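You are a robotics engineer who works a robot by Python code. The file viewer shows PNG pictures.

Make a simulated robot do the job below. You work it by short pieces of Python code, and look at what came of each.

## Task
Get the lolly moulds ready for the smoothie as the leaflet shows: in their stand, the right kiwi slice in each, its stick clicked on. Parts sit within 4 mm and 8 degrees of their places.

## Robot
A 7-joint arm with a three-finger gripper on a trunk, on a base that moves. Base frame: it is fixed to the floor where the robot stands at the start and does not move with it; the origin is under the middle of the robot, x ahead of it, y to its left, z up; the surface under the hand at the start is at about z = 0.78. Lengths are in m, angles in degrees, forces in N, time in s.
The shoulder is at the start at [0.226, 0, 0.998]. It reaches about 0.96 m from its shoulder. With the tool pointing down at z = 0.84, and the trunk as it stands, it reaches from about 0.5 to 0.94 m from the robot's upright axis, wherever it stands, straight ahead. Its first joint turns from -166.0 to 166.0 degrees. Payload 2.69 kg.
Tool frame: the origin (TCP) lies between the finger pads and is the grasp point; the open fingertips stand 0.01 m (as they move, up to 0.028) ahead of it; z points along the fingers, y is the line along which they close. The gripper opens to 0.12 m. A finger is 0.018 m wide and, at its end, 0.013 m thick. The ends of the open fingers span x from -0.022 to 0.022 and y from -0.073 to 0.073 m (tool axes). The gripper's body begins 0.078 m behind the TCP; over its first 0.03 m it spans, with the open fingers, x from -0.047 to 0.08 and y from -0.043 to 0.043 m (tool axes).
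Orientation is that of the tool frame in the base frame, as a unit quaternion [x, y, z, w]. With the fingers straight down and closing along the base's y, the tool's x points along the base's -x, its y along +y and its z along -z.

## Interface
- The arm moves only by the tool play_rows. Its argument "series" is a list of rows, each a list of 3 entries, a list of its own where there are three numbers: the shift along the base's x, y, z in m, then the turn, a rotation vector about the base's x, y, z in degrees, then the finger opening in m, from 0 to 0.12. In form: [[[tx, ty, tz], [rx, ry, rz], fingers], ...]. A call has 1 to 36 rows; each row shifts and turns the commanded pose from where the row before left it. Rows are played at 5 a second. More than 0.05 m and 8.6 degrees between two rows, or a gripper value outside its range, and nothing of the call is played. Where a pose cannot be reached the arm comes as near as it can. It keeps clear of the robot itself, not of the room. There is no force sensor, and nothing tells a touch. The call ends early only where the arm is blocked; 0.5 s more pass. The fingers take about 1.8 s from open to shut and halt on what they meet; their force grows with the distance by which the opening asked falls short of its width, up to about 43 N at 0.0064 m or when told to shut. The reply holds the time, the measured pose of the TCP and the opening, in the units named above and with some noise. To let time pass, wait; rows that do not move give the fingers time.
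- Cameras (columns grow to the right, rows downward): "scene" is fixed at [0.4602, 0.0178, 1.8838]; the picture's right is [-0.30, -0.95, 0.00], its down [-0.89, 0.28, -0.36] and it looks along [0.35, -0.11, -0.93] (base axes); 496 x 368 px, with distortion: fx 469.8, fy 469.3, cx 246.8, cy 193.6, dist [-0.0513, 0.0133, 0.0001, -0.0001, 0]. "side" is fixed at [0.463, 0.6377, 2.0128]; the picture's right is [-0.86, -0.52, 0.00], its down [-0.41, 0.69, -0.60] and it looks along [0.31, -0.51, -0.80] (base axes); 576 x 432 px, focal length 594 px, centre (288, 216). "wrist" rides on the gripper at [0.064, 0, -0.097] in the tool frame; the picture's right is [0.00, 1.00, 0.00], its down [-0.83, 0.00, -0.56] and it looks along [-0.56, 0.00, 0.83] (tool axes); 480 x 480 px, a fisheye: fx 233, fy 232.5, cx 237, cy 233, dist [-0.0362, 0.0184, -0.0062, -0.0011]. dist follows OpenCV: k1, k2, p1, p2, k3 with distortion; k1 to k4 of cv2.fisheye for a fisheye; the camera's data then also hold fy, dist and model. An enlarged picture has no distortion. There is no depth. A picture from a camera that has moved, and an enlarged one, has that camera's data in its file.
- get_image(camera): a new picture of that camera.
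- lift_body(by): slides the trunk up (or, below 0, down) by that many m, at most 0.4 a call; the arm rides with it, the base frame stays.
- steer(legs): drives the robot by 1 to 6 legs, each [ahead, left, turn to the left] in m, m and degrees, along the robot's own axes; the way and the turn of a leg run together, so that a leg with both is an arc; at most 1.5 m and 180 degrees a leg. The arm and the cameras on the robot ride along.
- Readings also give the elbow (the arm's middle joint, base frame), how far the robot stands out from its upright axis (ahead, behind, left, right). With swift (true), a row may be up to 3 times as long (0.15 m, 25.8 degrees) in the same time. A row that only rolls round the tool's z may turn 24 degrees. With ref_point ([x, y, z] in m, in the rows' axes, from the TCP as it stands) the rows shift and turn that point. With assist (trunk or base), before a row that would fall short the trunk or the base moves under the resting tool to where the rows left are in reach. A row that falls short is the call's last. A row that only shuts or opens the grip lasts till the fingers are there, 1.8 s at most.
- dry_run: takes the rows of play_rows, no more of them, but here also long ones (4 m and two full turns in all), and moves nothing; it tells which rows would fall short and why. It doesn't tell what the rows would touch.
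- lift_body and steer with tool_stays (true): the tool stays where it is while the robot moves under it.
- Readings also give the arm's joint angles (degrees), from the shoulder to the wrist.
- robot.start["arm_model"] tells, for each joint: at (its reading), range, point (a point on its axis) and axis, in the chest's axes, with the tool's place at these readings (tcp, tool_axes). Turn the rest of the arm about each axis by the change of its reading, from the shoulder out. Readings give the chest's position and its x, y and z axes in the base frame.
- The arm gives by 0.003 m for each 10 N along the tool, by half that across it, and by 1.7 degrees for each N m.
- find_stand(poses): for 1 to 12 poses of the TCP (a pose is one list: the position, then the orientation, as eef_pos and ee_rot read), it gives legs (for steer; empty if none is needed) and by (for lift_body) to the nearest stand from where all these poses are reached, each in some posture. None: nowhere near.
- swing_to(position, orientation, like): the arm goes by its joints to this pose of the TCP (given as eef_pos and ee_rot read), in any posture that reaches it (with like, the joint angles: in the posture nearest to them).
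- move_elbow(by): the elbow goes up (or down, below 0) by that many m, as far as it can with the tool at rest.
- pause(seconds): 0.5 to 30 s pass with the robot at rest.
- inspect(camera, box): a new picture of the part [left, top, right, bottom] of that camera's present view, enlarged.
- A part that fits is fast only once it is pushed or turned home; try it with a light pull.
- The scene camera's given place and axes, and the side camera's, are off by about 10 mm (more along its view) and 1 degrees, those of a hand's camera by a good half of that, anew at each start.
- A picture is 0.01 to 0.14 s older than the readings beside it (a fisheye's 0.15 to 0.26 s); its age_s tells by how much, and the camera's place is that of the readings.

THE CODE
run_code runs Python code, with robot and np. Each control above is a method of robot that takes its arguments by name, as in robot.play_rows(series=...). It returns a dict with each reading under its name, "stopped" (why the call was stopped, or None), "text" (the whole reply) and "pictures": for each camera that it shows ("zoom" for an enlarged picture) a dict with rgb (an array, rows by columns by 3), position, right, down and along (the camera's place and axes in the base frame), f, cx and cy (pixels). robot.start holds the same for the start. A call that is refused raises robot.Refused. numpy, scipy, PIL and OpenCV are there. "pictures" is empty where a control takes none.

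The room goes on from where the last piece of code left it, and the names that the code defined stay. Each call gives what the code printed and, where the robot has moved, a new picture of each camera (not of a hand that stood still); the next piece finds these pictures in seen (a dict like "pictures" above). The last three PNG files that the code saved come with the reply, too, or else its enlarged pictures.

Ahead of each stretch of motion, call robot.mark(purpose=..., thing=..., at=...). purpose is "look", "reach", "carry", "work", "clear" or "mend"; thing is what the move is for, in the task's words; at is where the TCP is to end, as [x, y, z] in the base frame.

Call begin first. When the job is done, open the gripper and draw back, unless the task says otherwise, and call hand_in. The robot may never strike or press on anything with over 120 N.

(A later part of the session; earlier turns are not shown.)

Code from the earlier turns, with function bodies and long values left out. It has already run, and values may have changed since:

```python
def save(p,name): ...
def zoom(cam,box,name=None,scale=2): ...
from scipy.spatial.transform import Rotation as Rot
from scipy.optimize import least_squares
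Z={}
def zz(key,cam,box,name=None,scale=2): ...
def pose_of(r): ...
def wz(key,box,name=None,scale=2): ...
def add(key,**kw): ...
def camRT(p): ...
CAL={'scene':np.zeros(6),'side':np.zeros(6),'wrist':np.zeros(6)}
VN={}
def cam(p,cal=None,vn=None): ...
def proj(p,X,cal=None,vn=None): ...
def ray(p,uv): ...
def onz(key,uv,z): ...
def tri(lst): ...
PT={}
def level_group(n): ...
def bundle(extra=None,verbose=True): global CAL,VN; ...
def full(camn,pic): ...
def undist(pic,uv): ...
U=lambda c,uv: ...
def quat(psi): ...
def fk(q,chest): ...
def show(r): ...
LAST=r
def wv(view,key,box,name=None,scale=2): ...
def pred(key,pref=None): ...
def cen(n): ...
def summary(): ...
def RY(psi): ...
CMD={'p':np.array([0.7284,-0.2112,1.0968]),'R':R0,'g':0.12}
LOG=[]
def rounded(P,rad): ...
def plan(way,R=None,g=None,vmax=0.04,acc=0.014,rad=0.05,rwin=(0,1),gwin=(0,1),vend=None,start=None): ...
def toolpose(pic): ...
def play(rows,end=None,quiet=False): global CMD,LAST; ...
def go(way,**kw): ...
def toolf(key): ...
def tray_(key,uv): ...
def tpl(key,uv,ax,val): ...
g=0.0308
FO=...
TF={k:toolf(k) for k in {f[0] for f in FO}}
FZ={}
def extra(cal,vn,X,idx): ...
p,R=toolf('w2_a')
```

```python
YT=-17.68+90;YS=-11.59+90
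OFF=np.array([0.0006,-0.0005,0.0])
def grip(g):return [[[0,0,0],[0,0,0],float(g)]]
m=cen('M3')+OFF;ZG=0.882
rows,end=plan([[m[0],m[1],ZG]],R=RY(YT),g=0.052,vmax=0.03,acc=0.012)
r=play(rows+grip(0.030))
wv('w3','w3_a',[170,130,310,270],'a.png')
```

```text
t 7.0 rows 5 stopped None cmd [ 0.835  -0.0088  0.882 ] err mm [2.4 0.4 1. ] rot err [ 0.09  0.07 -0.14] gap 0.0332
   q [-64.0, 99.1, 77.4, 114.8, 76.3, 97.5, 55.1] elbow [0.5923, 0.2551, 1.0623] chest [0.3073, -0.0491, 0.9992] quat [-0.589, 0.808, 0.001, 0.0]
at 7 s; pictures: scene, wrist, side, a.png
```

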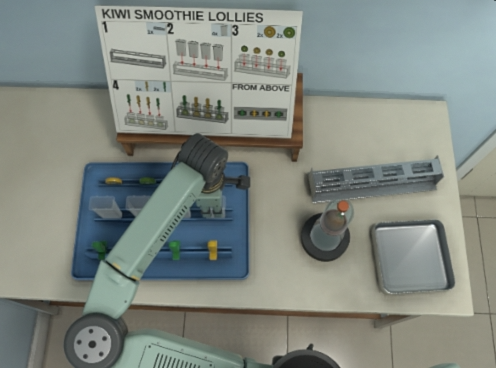

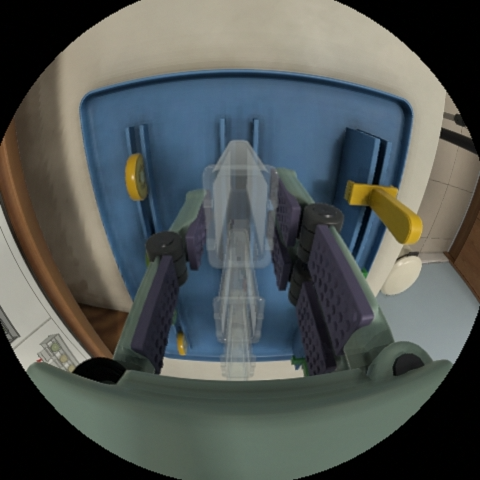

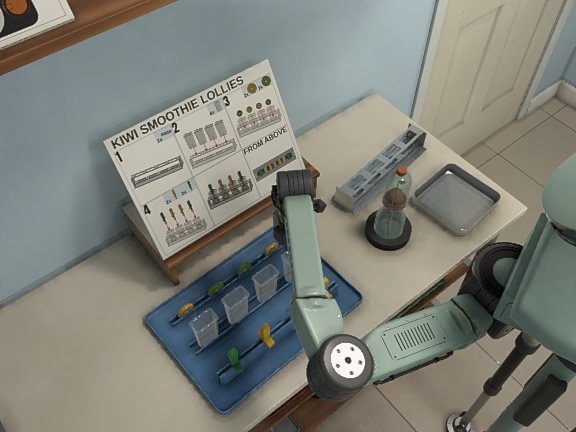

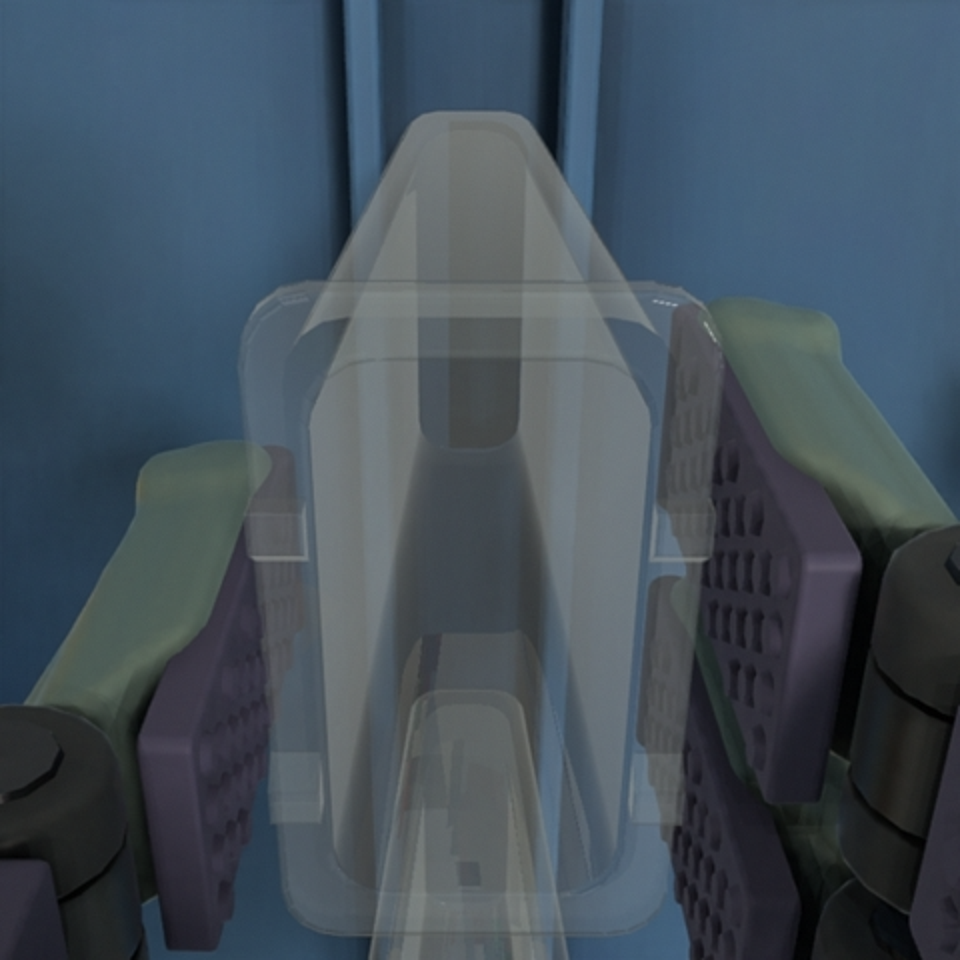

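```python
PL=tri([('sc_st1',(522,642)),('si_st1',(920,232)),('si_st2',(620,652))]);print('plant',PL)
def clear_(r=None):
    r=r or LAST
    pts,tcp,_=fk(r['joint angles'],np.array(r['chest position']));out=[]
    sh,el,wr=pts[1],pts[3],pts[5]
    for a,b,rad in((sh,el,0.06),(el,wr,0.055),(el,el+1e-6,0.085),(wr,tcp+[0,0,0.08],0.05)):
        P=a+np.linspace(0,1,50)[:,None]*(b-a);d1=np.linalg.norm(P-(PL-[0,0,0.01]),axis=1)-0.015
        Q=np.c_[np.full(50,PL[0]),np.full(50,PL[1]),np.minimum(P[:,2],PL[2]-0.05)];d2=np.linalg.norm(P-Q,axis=1)-0.04
        out.append(min(d1.min(),d2.min())-rad)
    print('   plant clearance upper/fore/elbow/hand',np.round(out,3))
h=cen('H0')+OFF
rows,end=plan([[CMD['p'][0],CMD['p'][1],0.975],[h[0],h[1],0.975],[h[0],h[1],0.948]],R=RY(YS),rad=[0.06,0.025],rwin=(0.2,0.85),vend=0.008)
robot.mark(purpose='carry',thing='lolly mould',at=[float(h[0]),float(h[1]),0.882])
r=play(rows);clear_()
wv('w4','w4_a',[195,115,285,205],'a.png');wv('w4','w4_b',[170,130,310,270],'b.png');wv('w4','w4_c',[185,20,295,130],'c.png')
for k in('w4_a','w4_c'):pred(k)
print(toolf('w4_a')[0]-CMD['p'],toolf('w3_a')[0]-LOG[-2][1])
```

```text
plant [ 0.6977 -0.2427  1.0202]
t 10.0 rows 13 stopped None cmd [ 0.8222 -0.3054  0.948 ] err mm [ 1.3  0.6 -1.5] rot err [ 0.16 -0.02  0.31] gap 0.0332
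   q [-21.6, 110.7, 80.1, 98.8, 67.9, 96.1, 21.1] elbow [0.7329, 0.0464, 1.1321] chest [0.3074, -0.049, 0.9995] quat [-0.634, 0.773, 0.001, 0.001]
   plant clearance upper/fore/elbow/hand [0.187 0.121 0.204 0.062]
w4_a Bbl=(140,817),Bfl=(788,821),H0bl=(340,824),H0br=(331,258),H0fl=(600,832),H0fr=(630,260)
w4_c H1bl=(397,853),H1br=(389,422),H1fl=(552,855),H1fr=(574,425),H2bl=(384,196),H2fl=(586,200)
[ 0.      0.0005 -0.0008] [ 0.0002 -0.0007 -0.    ]
at 10 s; pictures: scene, wrist, side, a.png, b.png, c.png
```

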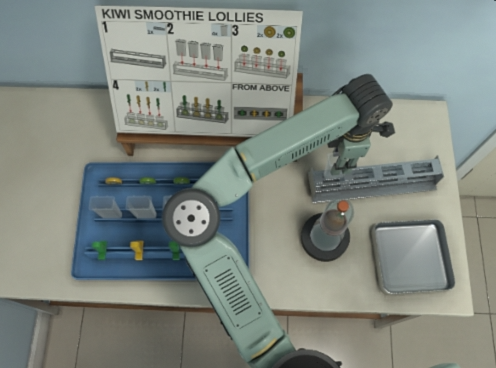

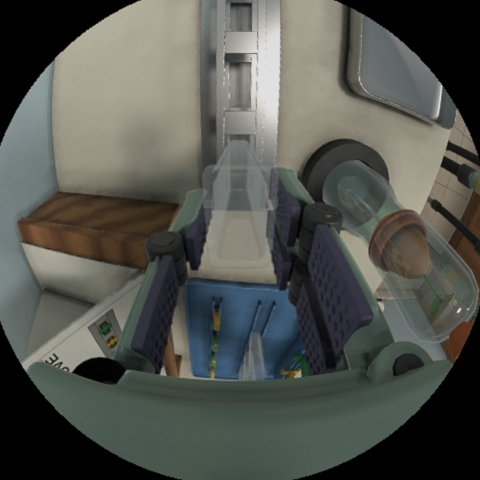

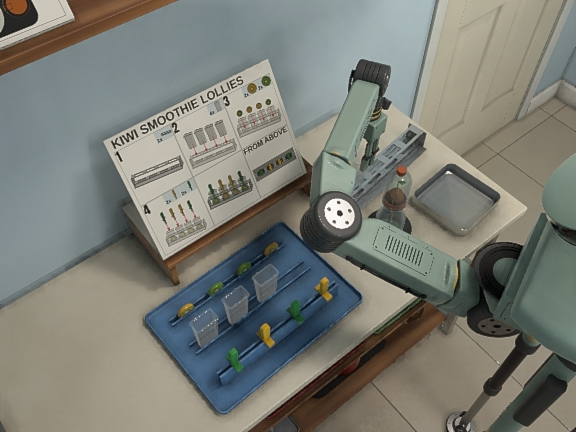

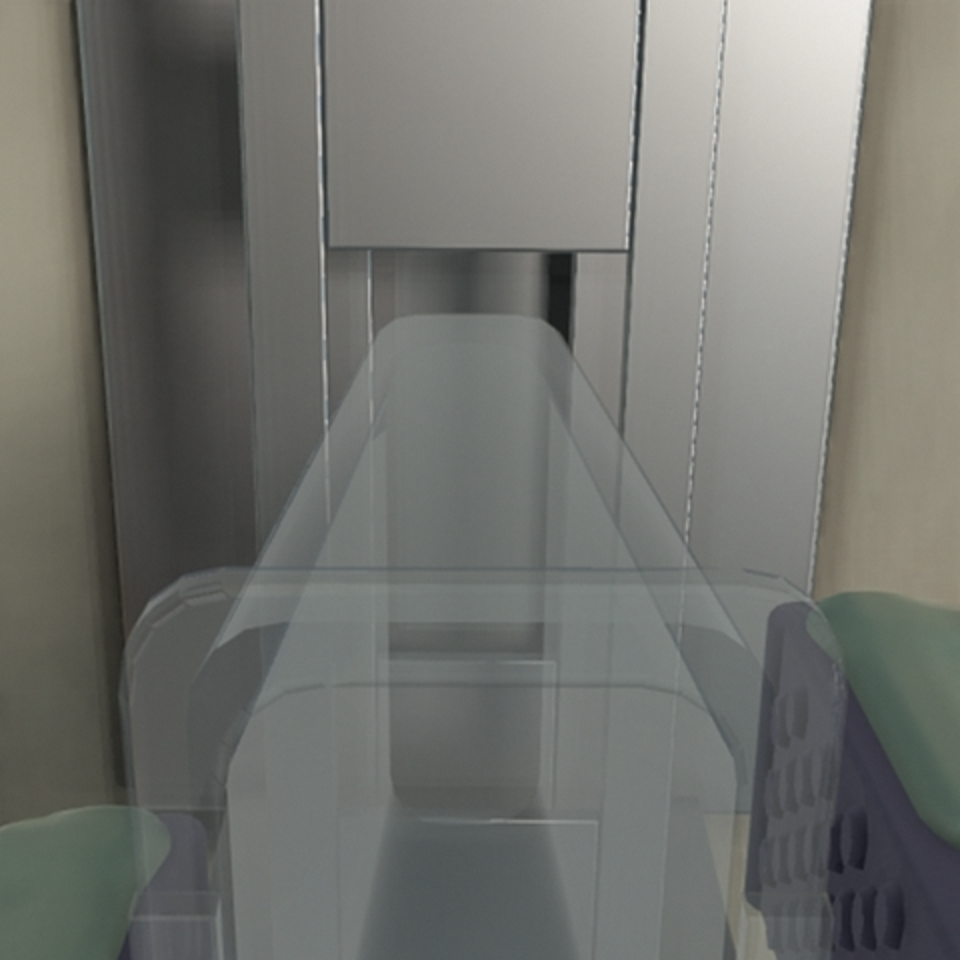

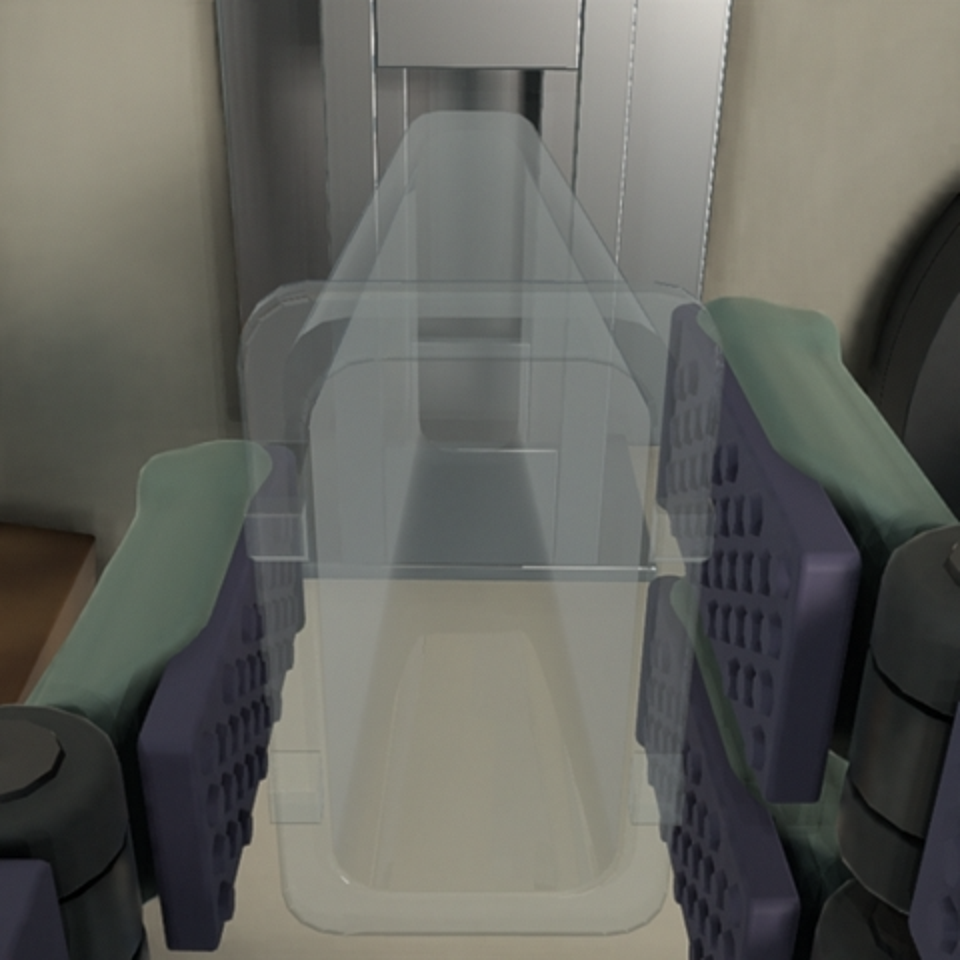

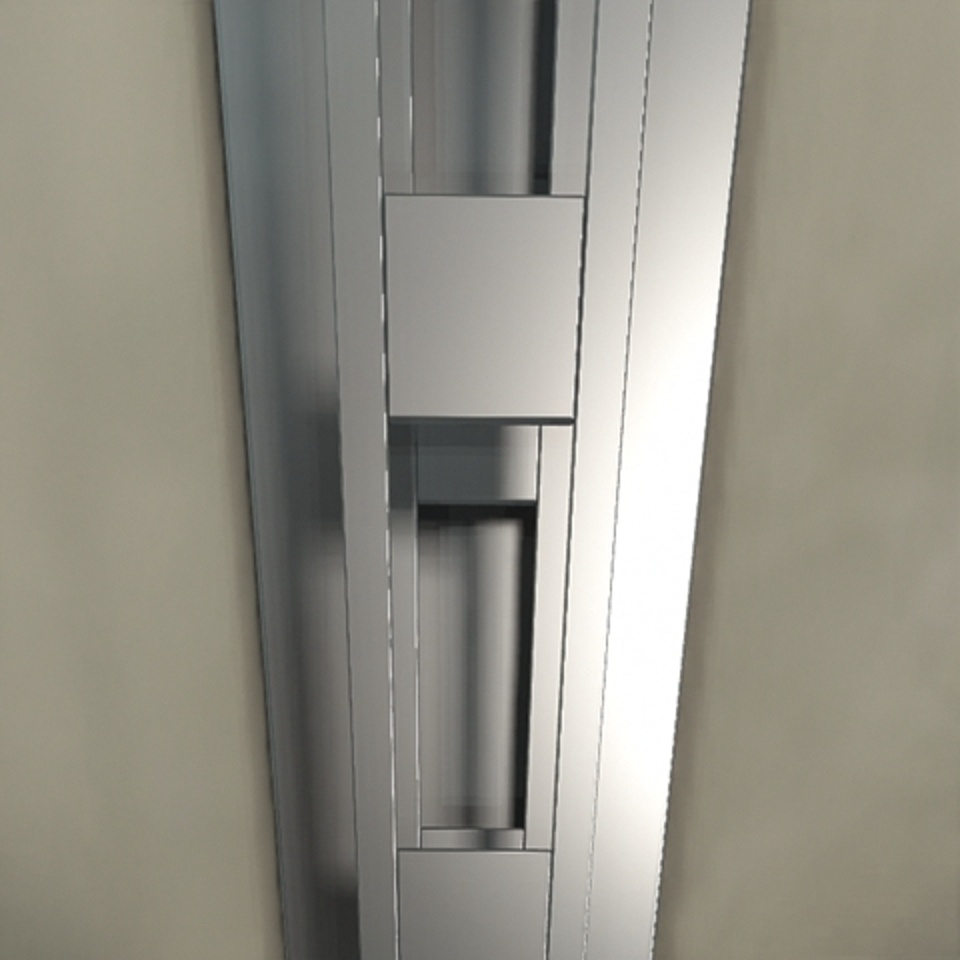

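```python
add('w4_a',H0br=(328,249),H0fr=(628,252),H0fl=(598,822))
add('w4_c',H1br=(389,417),H1fr=(575,420),H1bl=(397,848),H1fl=(552,851),H2bl=(385,194),H2fl=(585,197))
s,idx=bundle(extra);summary()
def intool(key,X):
    # a world point, in the tool frame of that view (through the view's own fitted pose)
    p=Z[key];R,t=cam(p);c=(np.asarray(X)-t)@R
    q=dict(p);q.pop('view',None);R2,t2=cam(q);W=t2+c@R2.T
    tp,Rt=toolf(key);return Rt.inv().apply(W-tp)
print('H0 in tool',intool('w4_a',cen('H0'))*1000)
for uv in[(473,314),(378,345),(568,345),(470,808)]:print('bottom',tpl('w4_a',uv,2,0.100)*1000)
for uv in[(277,537),(297,805),(683,538),(657,806)]:print('lug',tpl('w4_b',uv,2,0.0032)*1000)
for uv in[(480,292),(475,934),(246,400),(720,400)]:print('rim',tpl('w4_b',uv,2,0.006)*1000)
for z in(0.795,0.80,0.805):
    P=np.array([onz('w4_c',uv,z) for uv in[(418,502),(537,503),(421,827),(524,828)]]);print(z,P.mean(0)-cen('H1'),np.linalg.norm(P[0]-P[1]),np.linalg.norm(P[0]-P[2]))
```

```text
scene [-14.3713  -0.0812   0.8878] [-0.393   0.1191  0.1702]
side [ 2.3623  1.2674 -0.3722] [ 0.1785 -0.0281 -0.1123]
wrist [-1.7098  1.3622  7.8169] [ 0.5945 -0.0337 -0.0518]
w0 [ 0.131  -0.2848 -0.0494] [-0.0484 -0.0535 -0.0418]
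w1 [-0.7966 -0.2153 -0.2403] [-0.0642  0.0401  0.0115]
w2 [ 0.5301  0.1724 -0.0301] [-0.0265  0.1209  0.0126]
w4 [0.0437 0.2563 0.334 ] [ 0.0052 -0.0014  0.0297]
sc_st1 rms 1.6 max 3.0 WLfo | sc_st2 rms 0.7 max 1.2 H2bl | si_st1 rms 1.3 max 2.2 H0br | si_st2 rms 0.9 max 1.7 WRfi | sc_tr1 rms 1.1 max 1.7 RMbRb | sc_tr2 rms 1.1 max 2.4 K0 | si_tr1 rms 1.1 max 2.4 M3fr | si_tr2 rms 0.9 max 1.7 K0 | sc_tr4 rms 1.1 max 2.2 RSbLf | sc_tr3 rms 1.3 max 2.3 S2fl | si_tr4 rms 0.9 max 1.7 RSbLf | si_tr3 rms 1.4 max 2.3 S2fl | w0_a rms 1.0 max 1.9 H0bl | w0_b rms 1.6 max 3.5 S3fr | w0_c rms 1.0 max 1.2 K0 | w1_a rms 1.1 max 2.2 WLfo | w1_b rms 0.9 max 1.9 H1br | w1_c rms 1.1 max 1.4 S3fr | w2_a rms 0.9 max 1.5 M3bl | w2_b rms 1.5 max 2.1 S3br | w2_c rms 0.9 max 1.2 K3 | w2_f rms 1.0 max 2.2 S0bl | w4_a rms 0.5 max 0.7 H0br | w4_c rms 0.6 max 1.1 H1fr | 
H0 [ 0.8217 -0.3052  0.8365]
H1 [ 0.8067 -0.3778  0.8366]
H2 [ 0.7918 -0.4504  0.8366]
H3 [ 0.7769 -0.523   0.8364]
M0 [0.9122 0.235  0.8783]
M1 [0.8864 0.1538 0.8783]
M2 [0.8604 0.0728 0.8785]
M3 [ 0.8346 -0.0082  0.8784]
S 0 [0.8165 0.2656 0.8335] K [0.9883 0.2108 0.7986]
S 1 [0.7905 0.1845 0.8338] K [0.9621 0.1298 0.7986]
S 2 [0.7647 0.1034 0.8333] K [0.9363 0.0489 0.7989]
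S 3 [0.739  0.0221 0.8337] K [ 0.9105 -0.0325  0.7986]
stand yaw -11.628313254391266 0.07414182186848711
tray yaw -17.70578553595601 0.0850956706160757 base 0.7813440575193116
H0 in tool [  0.9445   0.4755 111.0701]
bottom [ 24.21     0.1438 100.    ]
bottom [ 21.7219  -7.87   100.    ]
bottom [ 21.7909   8.2088 100.    ]
bottom [-19.8248   0.3232 100.    ]
lug [ 12.3799 -15.0246   3.2   ]
lug [-12.0323 -14.9638   3.2   ]
lug [12.4351 14.6749  3.2   ]
lug [-11.9915  14.7433   3.2   ]
rim [29.5342 -0.3599  6.    ]
rim [-28.5921  -0.0705   6.    ]
rim [ 21.7719 -16.9188   6.    ]
rim [21.9227 16.8166  6.    ]
0.795 [-0.0001  0.0001 -0.0416] 0.02110397928730658 0.04927555425006667
0.8 [ 0.      0.0004 -0.0366] 0.020670984578586526 0.048264557510112154
0.805 [ 0.0002  0.0007 -0.0316] 0.02023798986986624 0.04725356077015766
at 10 s; pictures: none, as the robot has not moved
```

```python
f1=tri([('si_tr4',(331,826)),('sc_tr4',(229,462))]);f2=tri([('w0_b',(440,134)),('sc_tr3',(872,457))]);f3=tri([('w2_b',(270,213)),('w0_b',(402,198))]);print(f1,f2,f3,PT['Bfl'],PT['Bbl'],PT['Bfr'])
dz=float(np.clip(PT['Bfl'][2]-np.median([f1[2],f2[2],f3[2]]),-0.003,0.004));print(dz)
t=CMD['p']+CMD['R'].apply([0.0002,0.0004,0]);t[2]=ZG+dz+0.0003
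rows,end=plan([t],vmax=0.02,acc=0.008,vend=0.004)
r=play(rows);clear_()
wv('w5','w5_b',[170,130,310,270],'a.png');print(toolf('w5_b')[0]-CMD['p'])
zz('t','side',[325,150,421,222],'b.png')
```

```text
[0.8222 0.308  0.7811] [ 0.7188 -0.0152  0.7811] [ 0.733  -0.0201  0.7813] [ 0.7908 -0.2491  0.7813] [ 0.8724 -0.2655  0.7809] [ 0.7261 -0.5617  0.7812]
0.00023609058909468406
t 11.7 rows 7 stopped None cmd [ 0.8218 -0.3055  0.8825] err mm [ 1.  -0.2  1.3] rot err [ 0.06 -0.25  0.14] gap 0.0332
   q [-21.9, 106.5, 85.1, 103.1, 73.0, 90.9, 19.3] elbow [0.7419, 0.045, 1.1034] chest [0.3071, -0.0489, 0.9997] quat [-0.633, 0.774, -0.001, 0.002]
   plant clearance upper/fore/elbow/hand [0.183 0.081 0.197 0.05 ]
[-0.0005 -0.0003  0.0017]
at 12 s; pictures: scene, wrist, side, a.png, b.png
```

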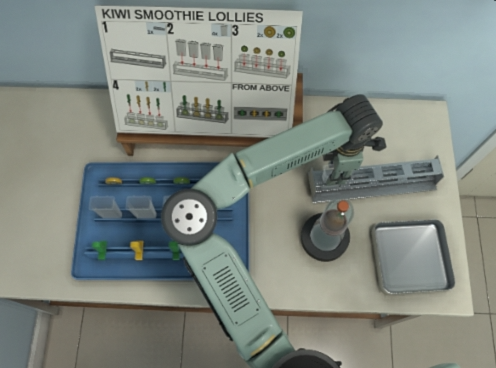

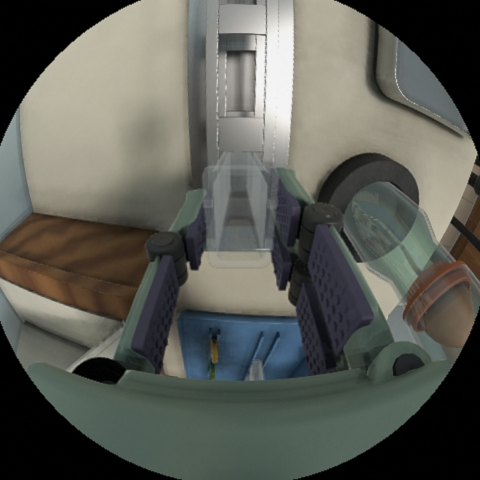

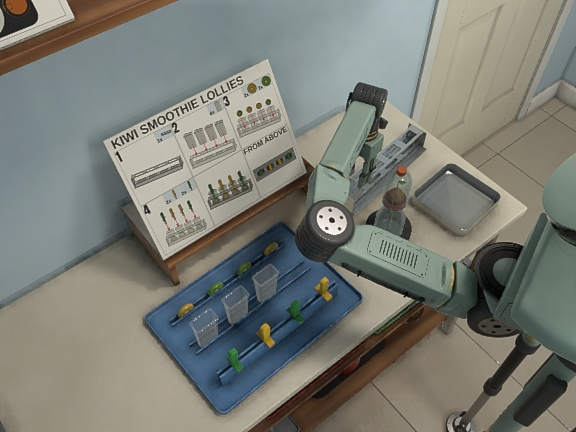

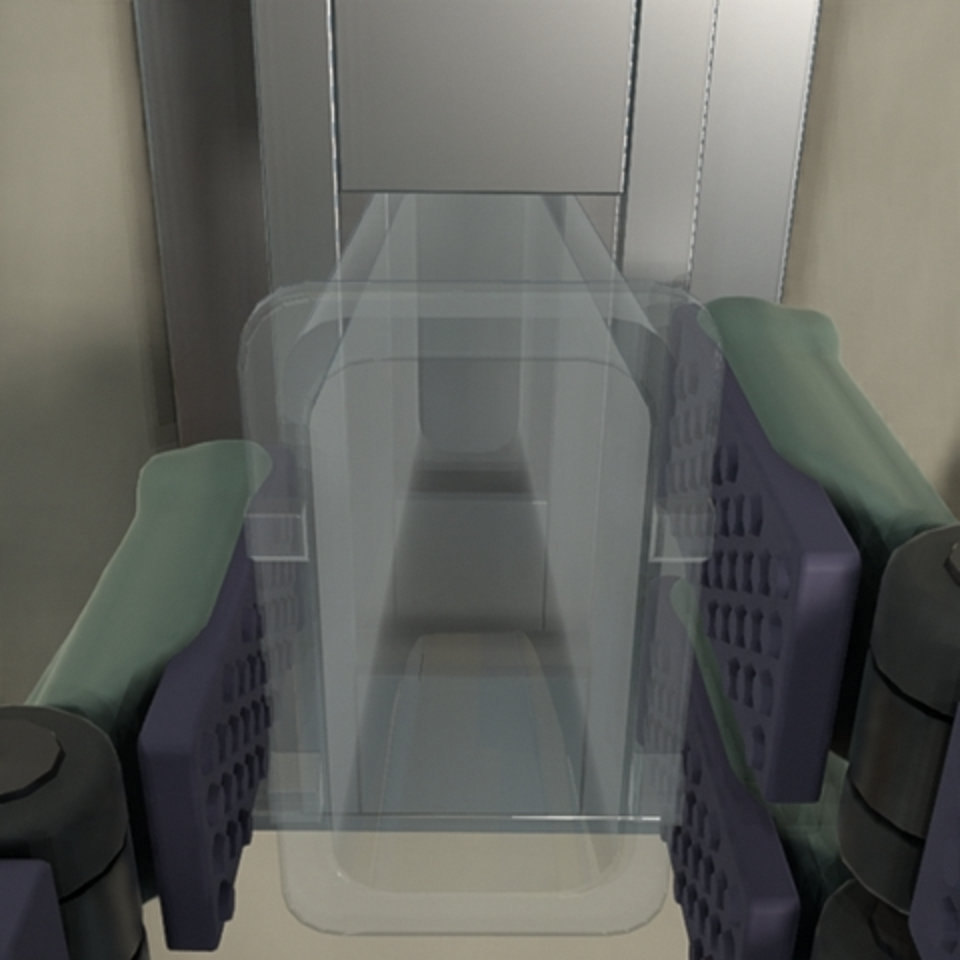

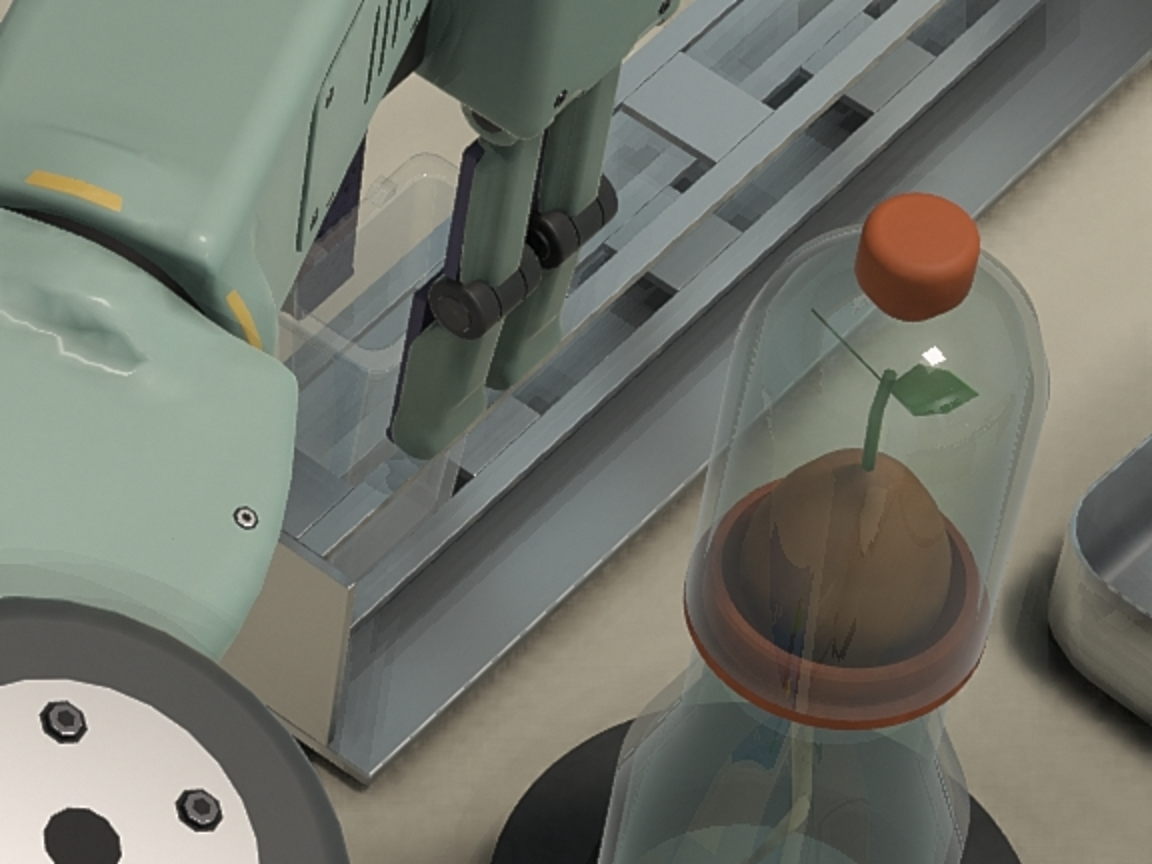

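```python
def release(g,z,thing):
    robot.mark(purpose='clear',thing=thing,at=[float(CMD['p'][0]),float(CMD['p'][1]),float(z)])
    st=dict(CMD);st['g']=g
    rows,end=plan([[CMD['p'][0],CMD['p'][1],z]],start=st,vmax=0.035,acc=0.014,vend=0.02)
    return play(grip(g)+rows)
r=release(0.052,0.932,'lolly mould')
wv('w6','w6_a',[190,125,286,221],'a.png')
def fetch_mould(i):
    m=cen('M%d'%i)+OFF
    robot.mark(purpose='reach',thing='lolly mould',at=[float(m[0]),float(m[1]),ZG])
    a=CMD['p'];mid=[0.83,-0.12,0.95]
    way=([mid] if a[1]<-0.2 else [])+[[m[0],m[1],0.945],[m[0],m[1],ZG]]
    rows,end=plan(way,R=RY(YT),rad=[0.1,0.03][-(len(way)-1):],rwin=(0,0.7),vend=0.008)
    return play(rows+grip(0.030))
L=np.array([tpl('w6_a',uv,2,0.0536) for uv in[(270,430)]]);
r=fetch_mould(2);clear_()
wv('w7','w7_b',[170,130,310,270],'b.png');print(toolf('w7_b')[0]-CMD['p'])
```

```text
t 13.4 rows 4 stopped None cmd [ 0.8218 -0.3055  0.932 ] err mm [ 0.7 -1.9  1. ] rot err [ 0.07 -0.09  0.14] gap 0.0516
   q [-21.5, 109.8, 81.2, 100.1, 69.0, 94.8, 20.7] elbow [0.7348, 0.0454, 1.1256] chest [0.3073, -0.0491, 0.9995] quat [-0.633, 0.774, 0.0, 0.001]
t 17.6 rows 15 stopped None cmd [0.861  0.0723 0.882 ] err mm [0.2 1.5 0.1] rot err [-0.09 -0.07  0.11] gap 0.033
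   q [-70.2, 101.8, 81.1, 107.0, 76.0, 94.8, 69.1] elbow [0.5618, 0.2675, 1.0779] chest [0.308, -0.0491, 0.999] quat [-0.591, 0.807, -0.001, 0.0]
   plant clearance upper/fore/elbow/hand [0.25  0.291 0.416 0.267]
[-0.0017  0.      0.0002]
at 18 s; pictures: scene, wrist, side, a.png, b.png
```

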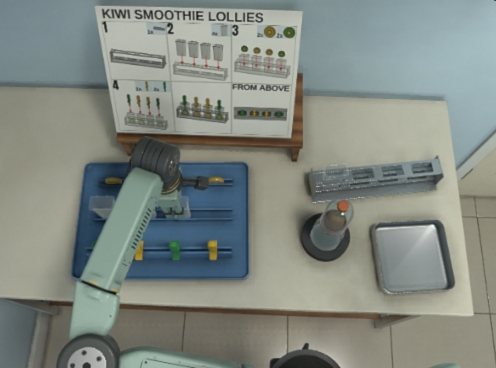

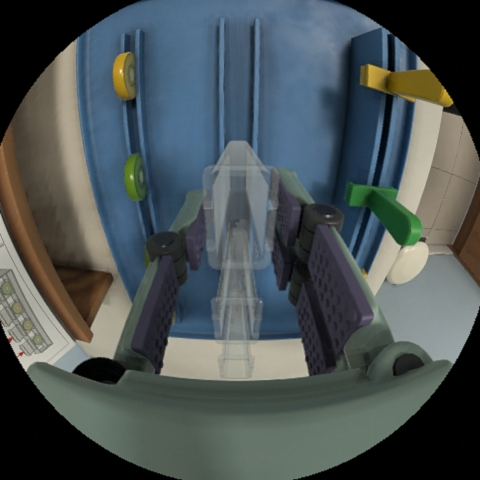

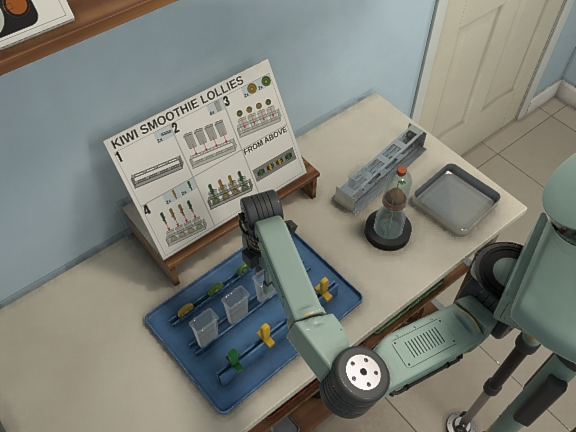

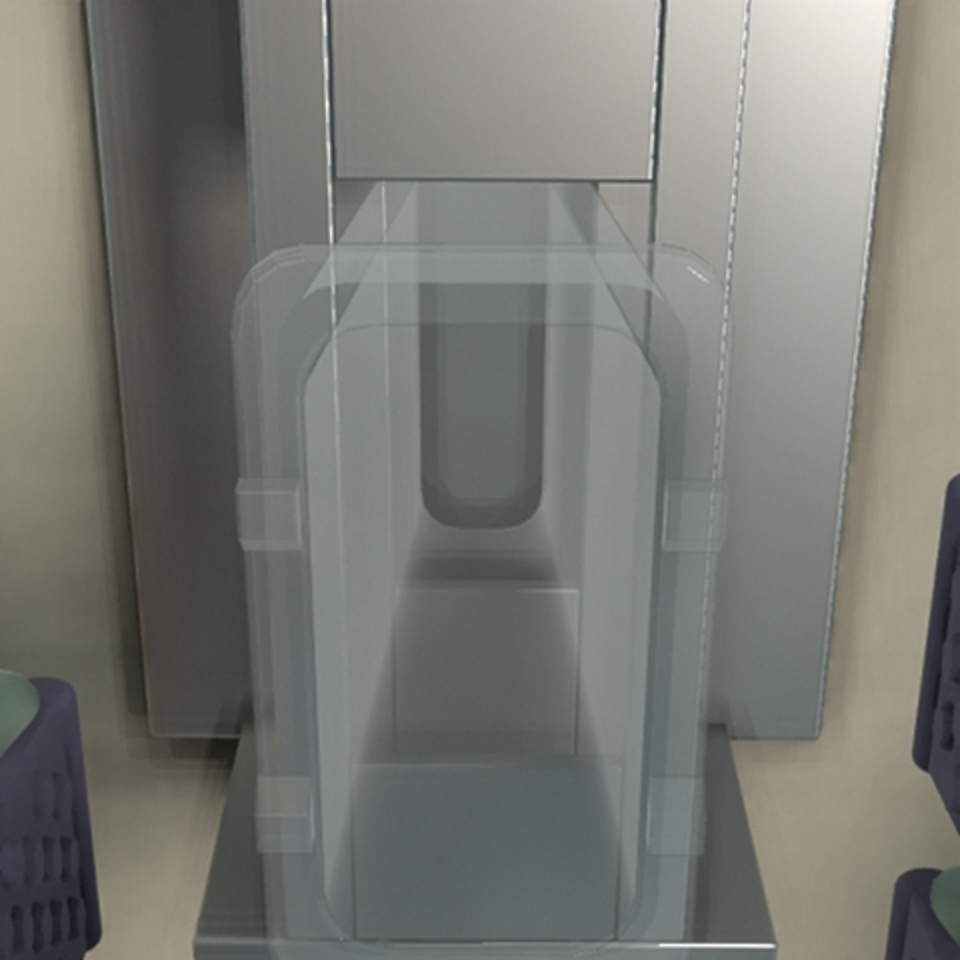

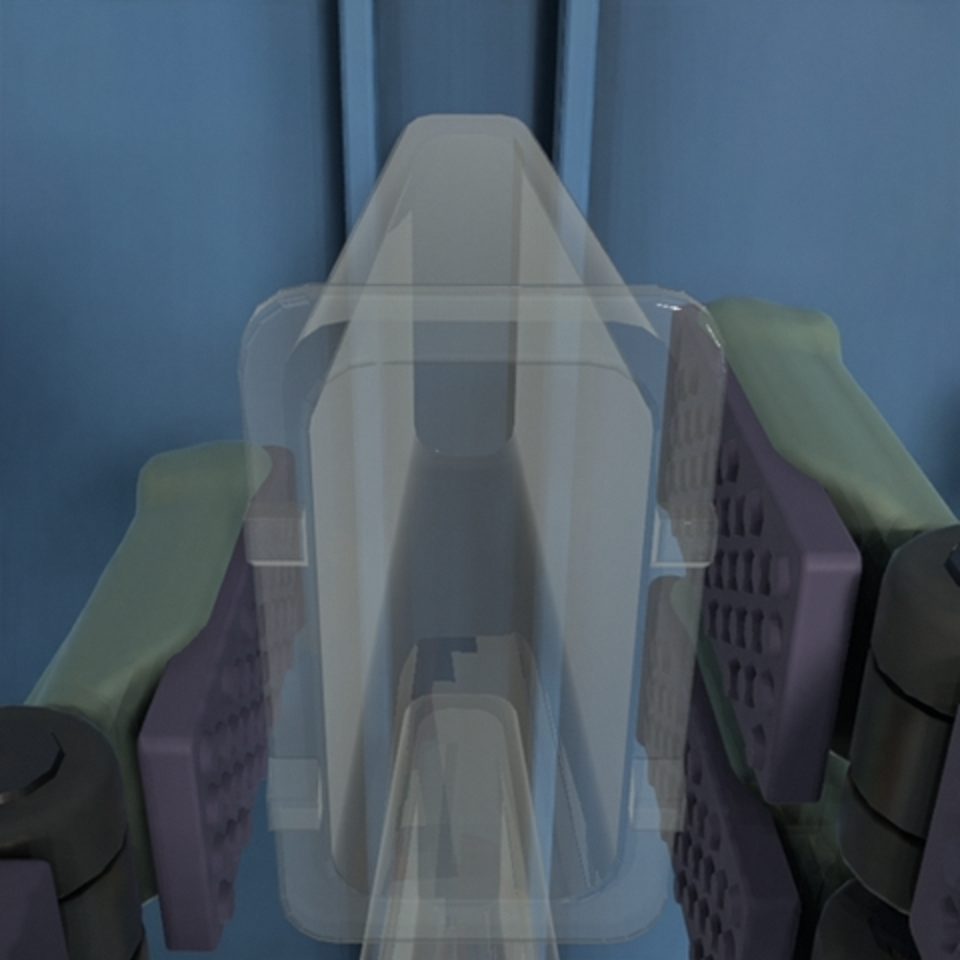

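```python
def carry_mould(j):
    h=cen('H%d'%j)+OFF
    robot.mark(purpose='carry',thing='lolly mould',at=[float(h[0]),float(h[1]),0.882])
    a=CMD['p'];h0=cen('H0')
    way=[[a[0],a[1],0.97],[0.832,-0.22,1.0],[h[0],h[1],1.0],[h[0],h[1],0.948]]
    rows,end=plan(way,R=RY(YS),rad=[0.06,0.08,0.018],rwin=(0.2,0.8),vend=0.008,vmax=0.045)
    t=robot.dry_run(series=rows)['text'];assert t.startswith('every'),t
    return play(rows)
OFF=np.array([0.0004,-0.0002,0.0])
r=carry_mould(1);clear_()
wv('w8','w8_a',[195,115,285,205],'a.png');pred('w8_a');print(toolf('w8_a')[0]-CMD['p'])
```

```text
t 21.5 rows 17 stopped None cmd [ 0.8071 -0.378   0.948 ] err mm [-0.4  0.2 -0.6] rot err [ 0.06 -0.25  0.23] gap 0.033
   q [-10.0, 110.5, 81.9, 92.7, 69.1, 96.6, 16.2] elbow [0.7453, -0.0252, 1.1302] chest [0.3069, -0.0494, 0.9986] quat [-0.634, 0.774, -0.001, 0.002]
   plant clearance upper/fore/elbow/hand [0.148 0.1   0.148 0.092]
w8_a H1bl=(328,817),H1br=(314,252),H1fl=(587,822),H1fr=(613,257)
[-0.0014  0.0005  0.001 ]
at 21 s; pictures: scene, wrist, side, a.png
```

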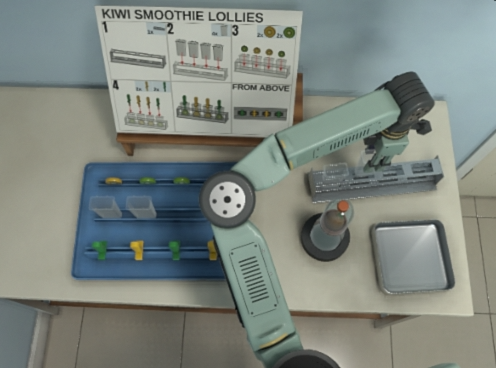

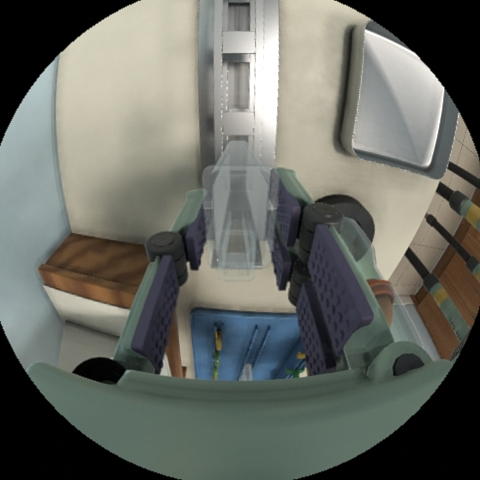

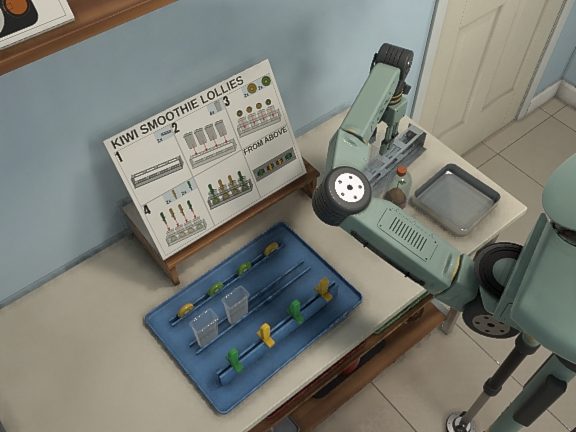

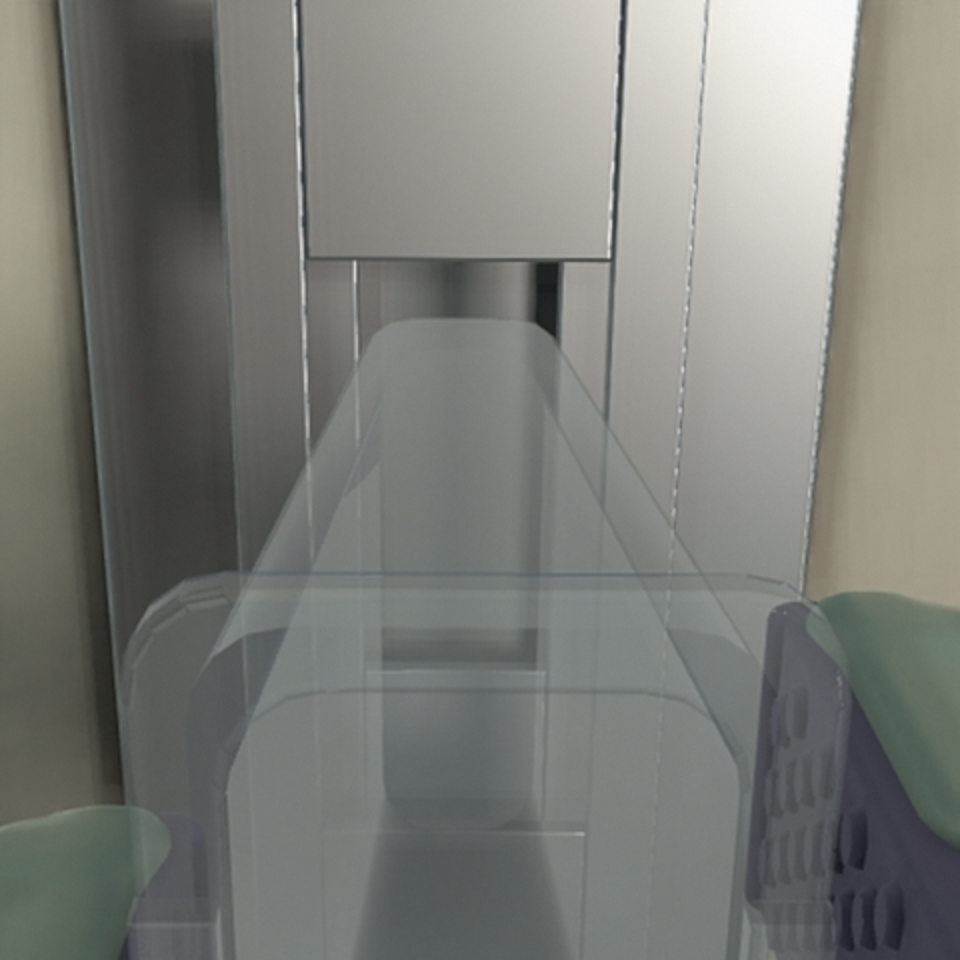

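```python
def locate(key,obs):
    # shift (base frame) of the view that best explains the seen points; gives hole etc. in the tool frame
    names=list(obs);X=np.array([PT[n] for n in names]);uv=np.array([obs[n] for n in names],float)
    q=dict(Z[key]);q.pop('view',None)
    s=least_squares(lambda d:np.r_[(proj(q,X+d)-uv).ravel()/1.0,d/0.002],np.zeros(3),x_scale=1e-3)
    tp,Rt=toolf(key)
    return lambda P:Rt.inv().apply(np.asarray(P)+s.x-tp),s.x
def align_mould(key,j,br,fr,fl,near,l,r_):
    n='H%d'%j;f,d=locate(key,{n+'br':br,n+'fr':fr,n+'fl':fl});h=f(cen(n))
    bx=tpl(key,near,2,0.1005)[0]-0.0232;by=(tpl(key,l,2,0.1005)[1]+tpl(key,r_,2,0.1005)[1])/2
    c=np.array([h[0]-bx,h[1]-by,0]);print('hole',h*1000,'foot',bx*1000,by*1000,'corr',c*1000,'view shift',d*1000);return c,h
def seat_mould(c):
    t=CMD['p']+CMD['R'].apply(c);mid=t.copy();mid[2]=0.936;t[2]=ZG-0.0003
    rows,end=plan([mid,t],vmax=0.02,acc=0.008,vend=0.004,rad=0.005)
    return play(rows)
c,h=align_mould('w8_a',1,(307,260),(611,261),(584,834),(464,318),(367,349),(562,349))
r=seat_mould(c);clear_()
wv('w9','w9_b',[170,130,310,270],'a.png');print(toolf('w9_b')[0]-CMD['p'])
```

```text
hole [  0.3344  -1.1407 109.5231] foot 0.6017063118585325 -0.5436614217301967 corr [-0.2673 -0.597   0.    ] view shift [ 0.4267 -0.0473  2.8785]
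t 23.2 rows 7 stopped None cmd [ 0.8078 -0.3779  0.8817] err mm [ 0.4 -1.2  1.5] rot err [ 0.06 -0.25  0.14] gap 0.033
   q [-10.5, 106.1, 86.6, 96.6, 73.7, 91.4, 14.8] elbow [0.7535, -0.023, 1.0983] chest [0.3067, -0.0492, 0.9987] quat [-0.633, 0.774, -0.001, 0.002]
   plant clearance upper/fore/elbow/hand [0.141 0.064 0.138 0.084]
[-0.001  -0.0004  0.0018]
at 23 s; pictures: scene, wrist, side, a.png
```

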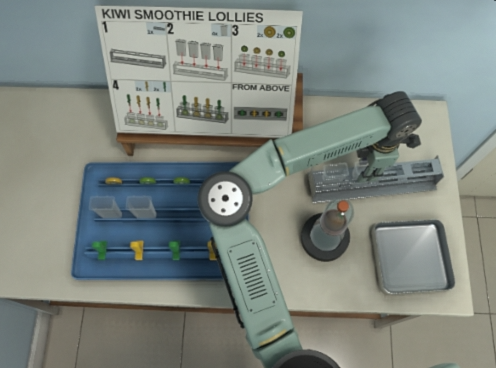

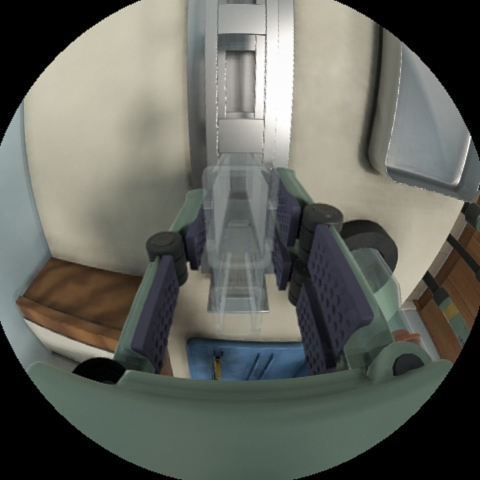

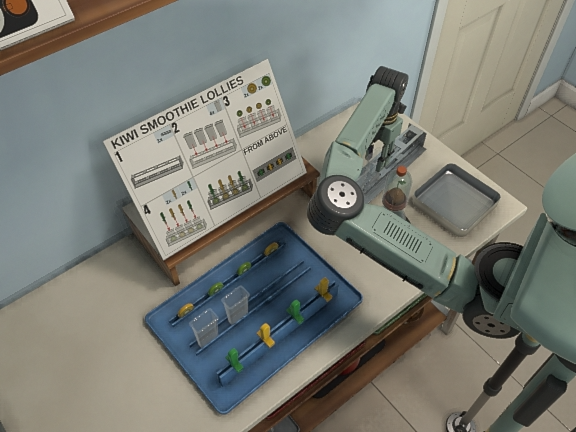

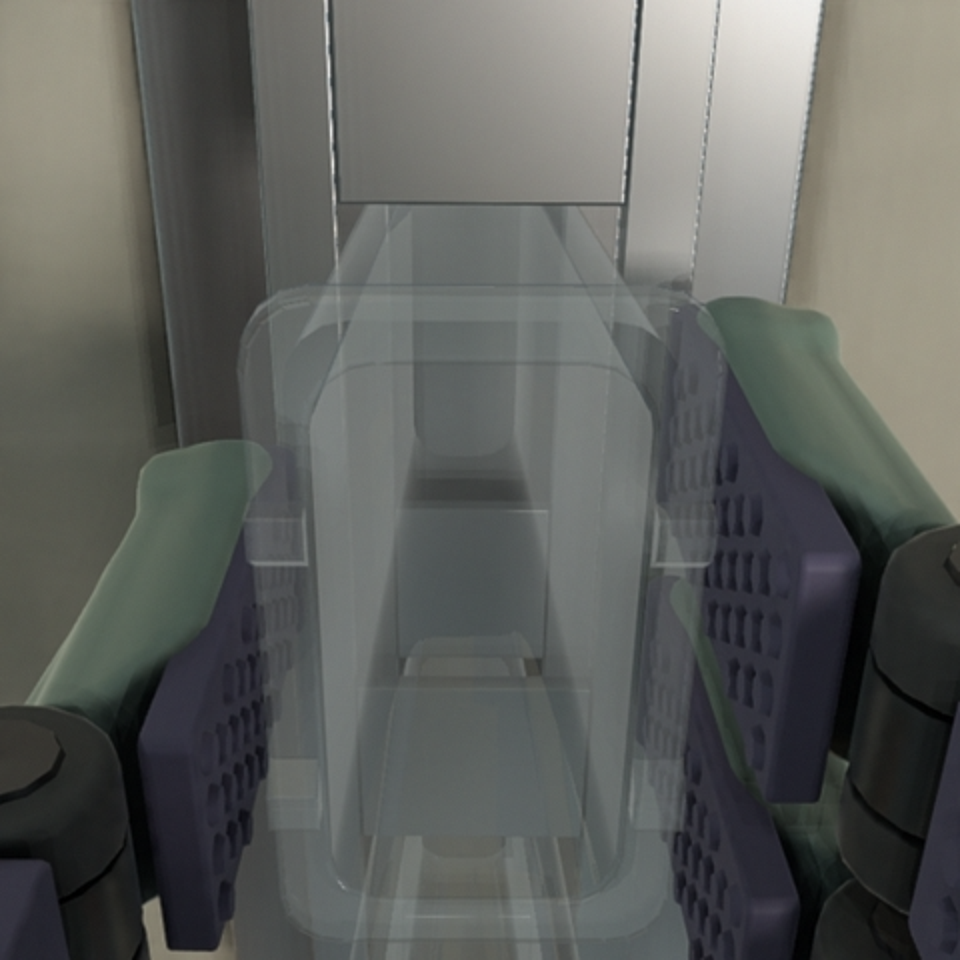

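```python
r=release(0.052,0.932,'lolly mould')
wv('w10','w10_a',[190,125,286,221],'a.png')
def fetch_mould(i):
    m=cen('M%d'%i)+OFF
    robot.mark(purpose='reach',thing='lolly mould',at=[float(m[0]),float(m[1]),ZG])
    way=[[0.83,-0.22,0.955],[m[0],m[1],0.945],[m[0],m[1],ZG]]
    rows,end=plan(way,R=RY(YT),rad=[0.1,0.03],rwin=(0,0.7),vend=0.008,vmax=0.045)
    return play(rows+grip(0.030))
r=fetch_mould(1);clear_()
wv('w11','w11_b',[170,130,310,270],'b.png');print(toolf('w11_b')[0]-CMD['p'])
```

```text
t 24.9 rows 4 stopped None cmd [ 0.8078 -0.3779  0.932 ] err mm [ 1.1  0.3 -1. ] rot err [-0.02 -0.16  0.14] gap 0.0518
   q [-10.3, 109.4, 83.1, 93.5, 70.3, 95.2, 16.3] elbow [0.7478, -0.0227, 1.1226] chest [0.307, -0.0494, 0.9986] quat [-0.633, 0.774, -0.001, 0.001]
t 30.1 rows 18 stopped None cmd [0.8868 0.1536 0.882 ] err mm [-1.1  0.3  0.5] rot err [ 0.07 -0.09  0.11] gap 0.0332
   q [-72.0, 99.2, 81.0, 96.2, 79.9, 97.8, 82.0] elbow [0.5513, 0.2791, 1.0627] chest [0.3082, -0.0502, 0.9988] quat [-0.591, 0.807, 0.0, 0.001]
   plant clearance upper/fore/elbow/hand [0.249 0.364 0.422 0.349]
[-0.0022  0.0004  0.0001]
at 30 s; pictures: scene, wrist, side, a.png, b.png
```

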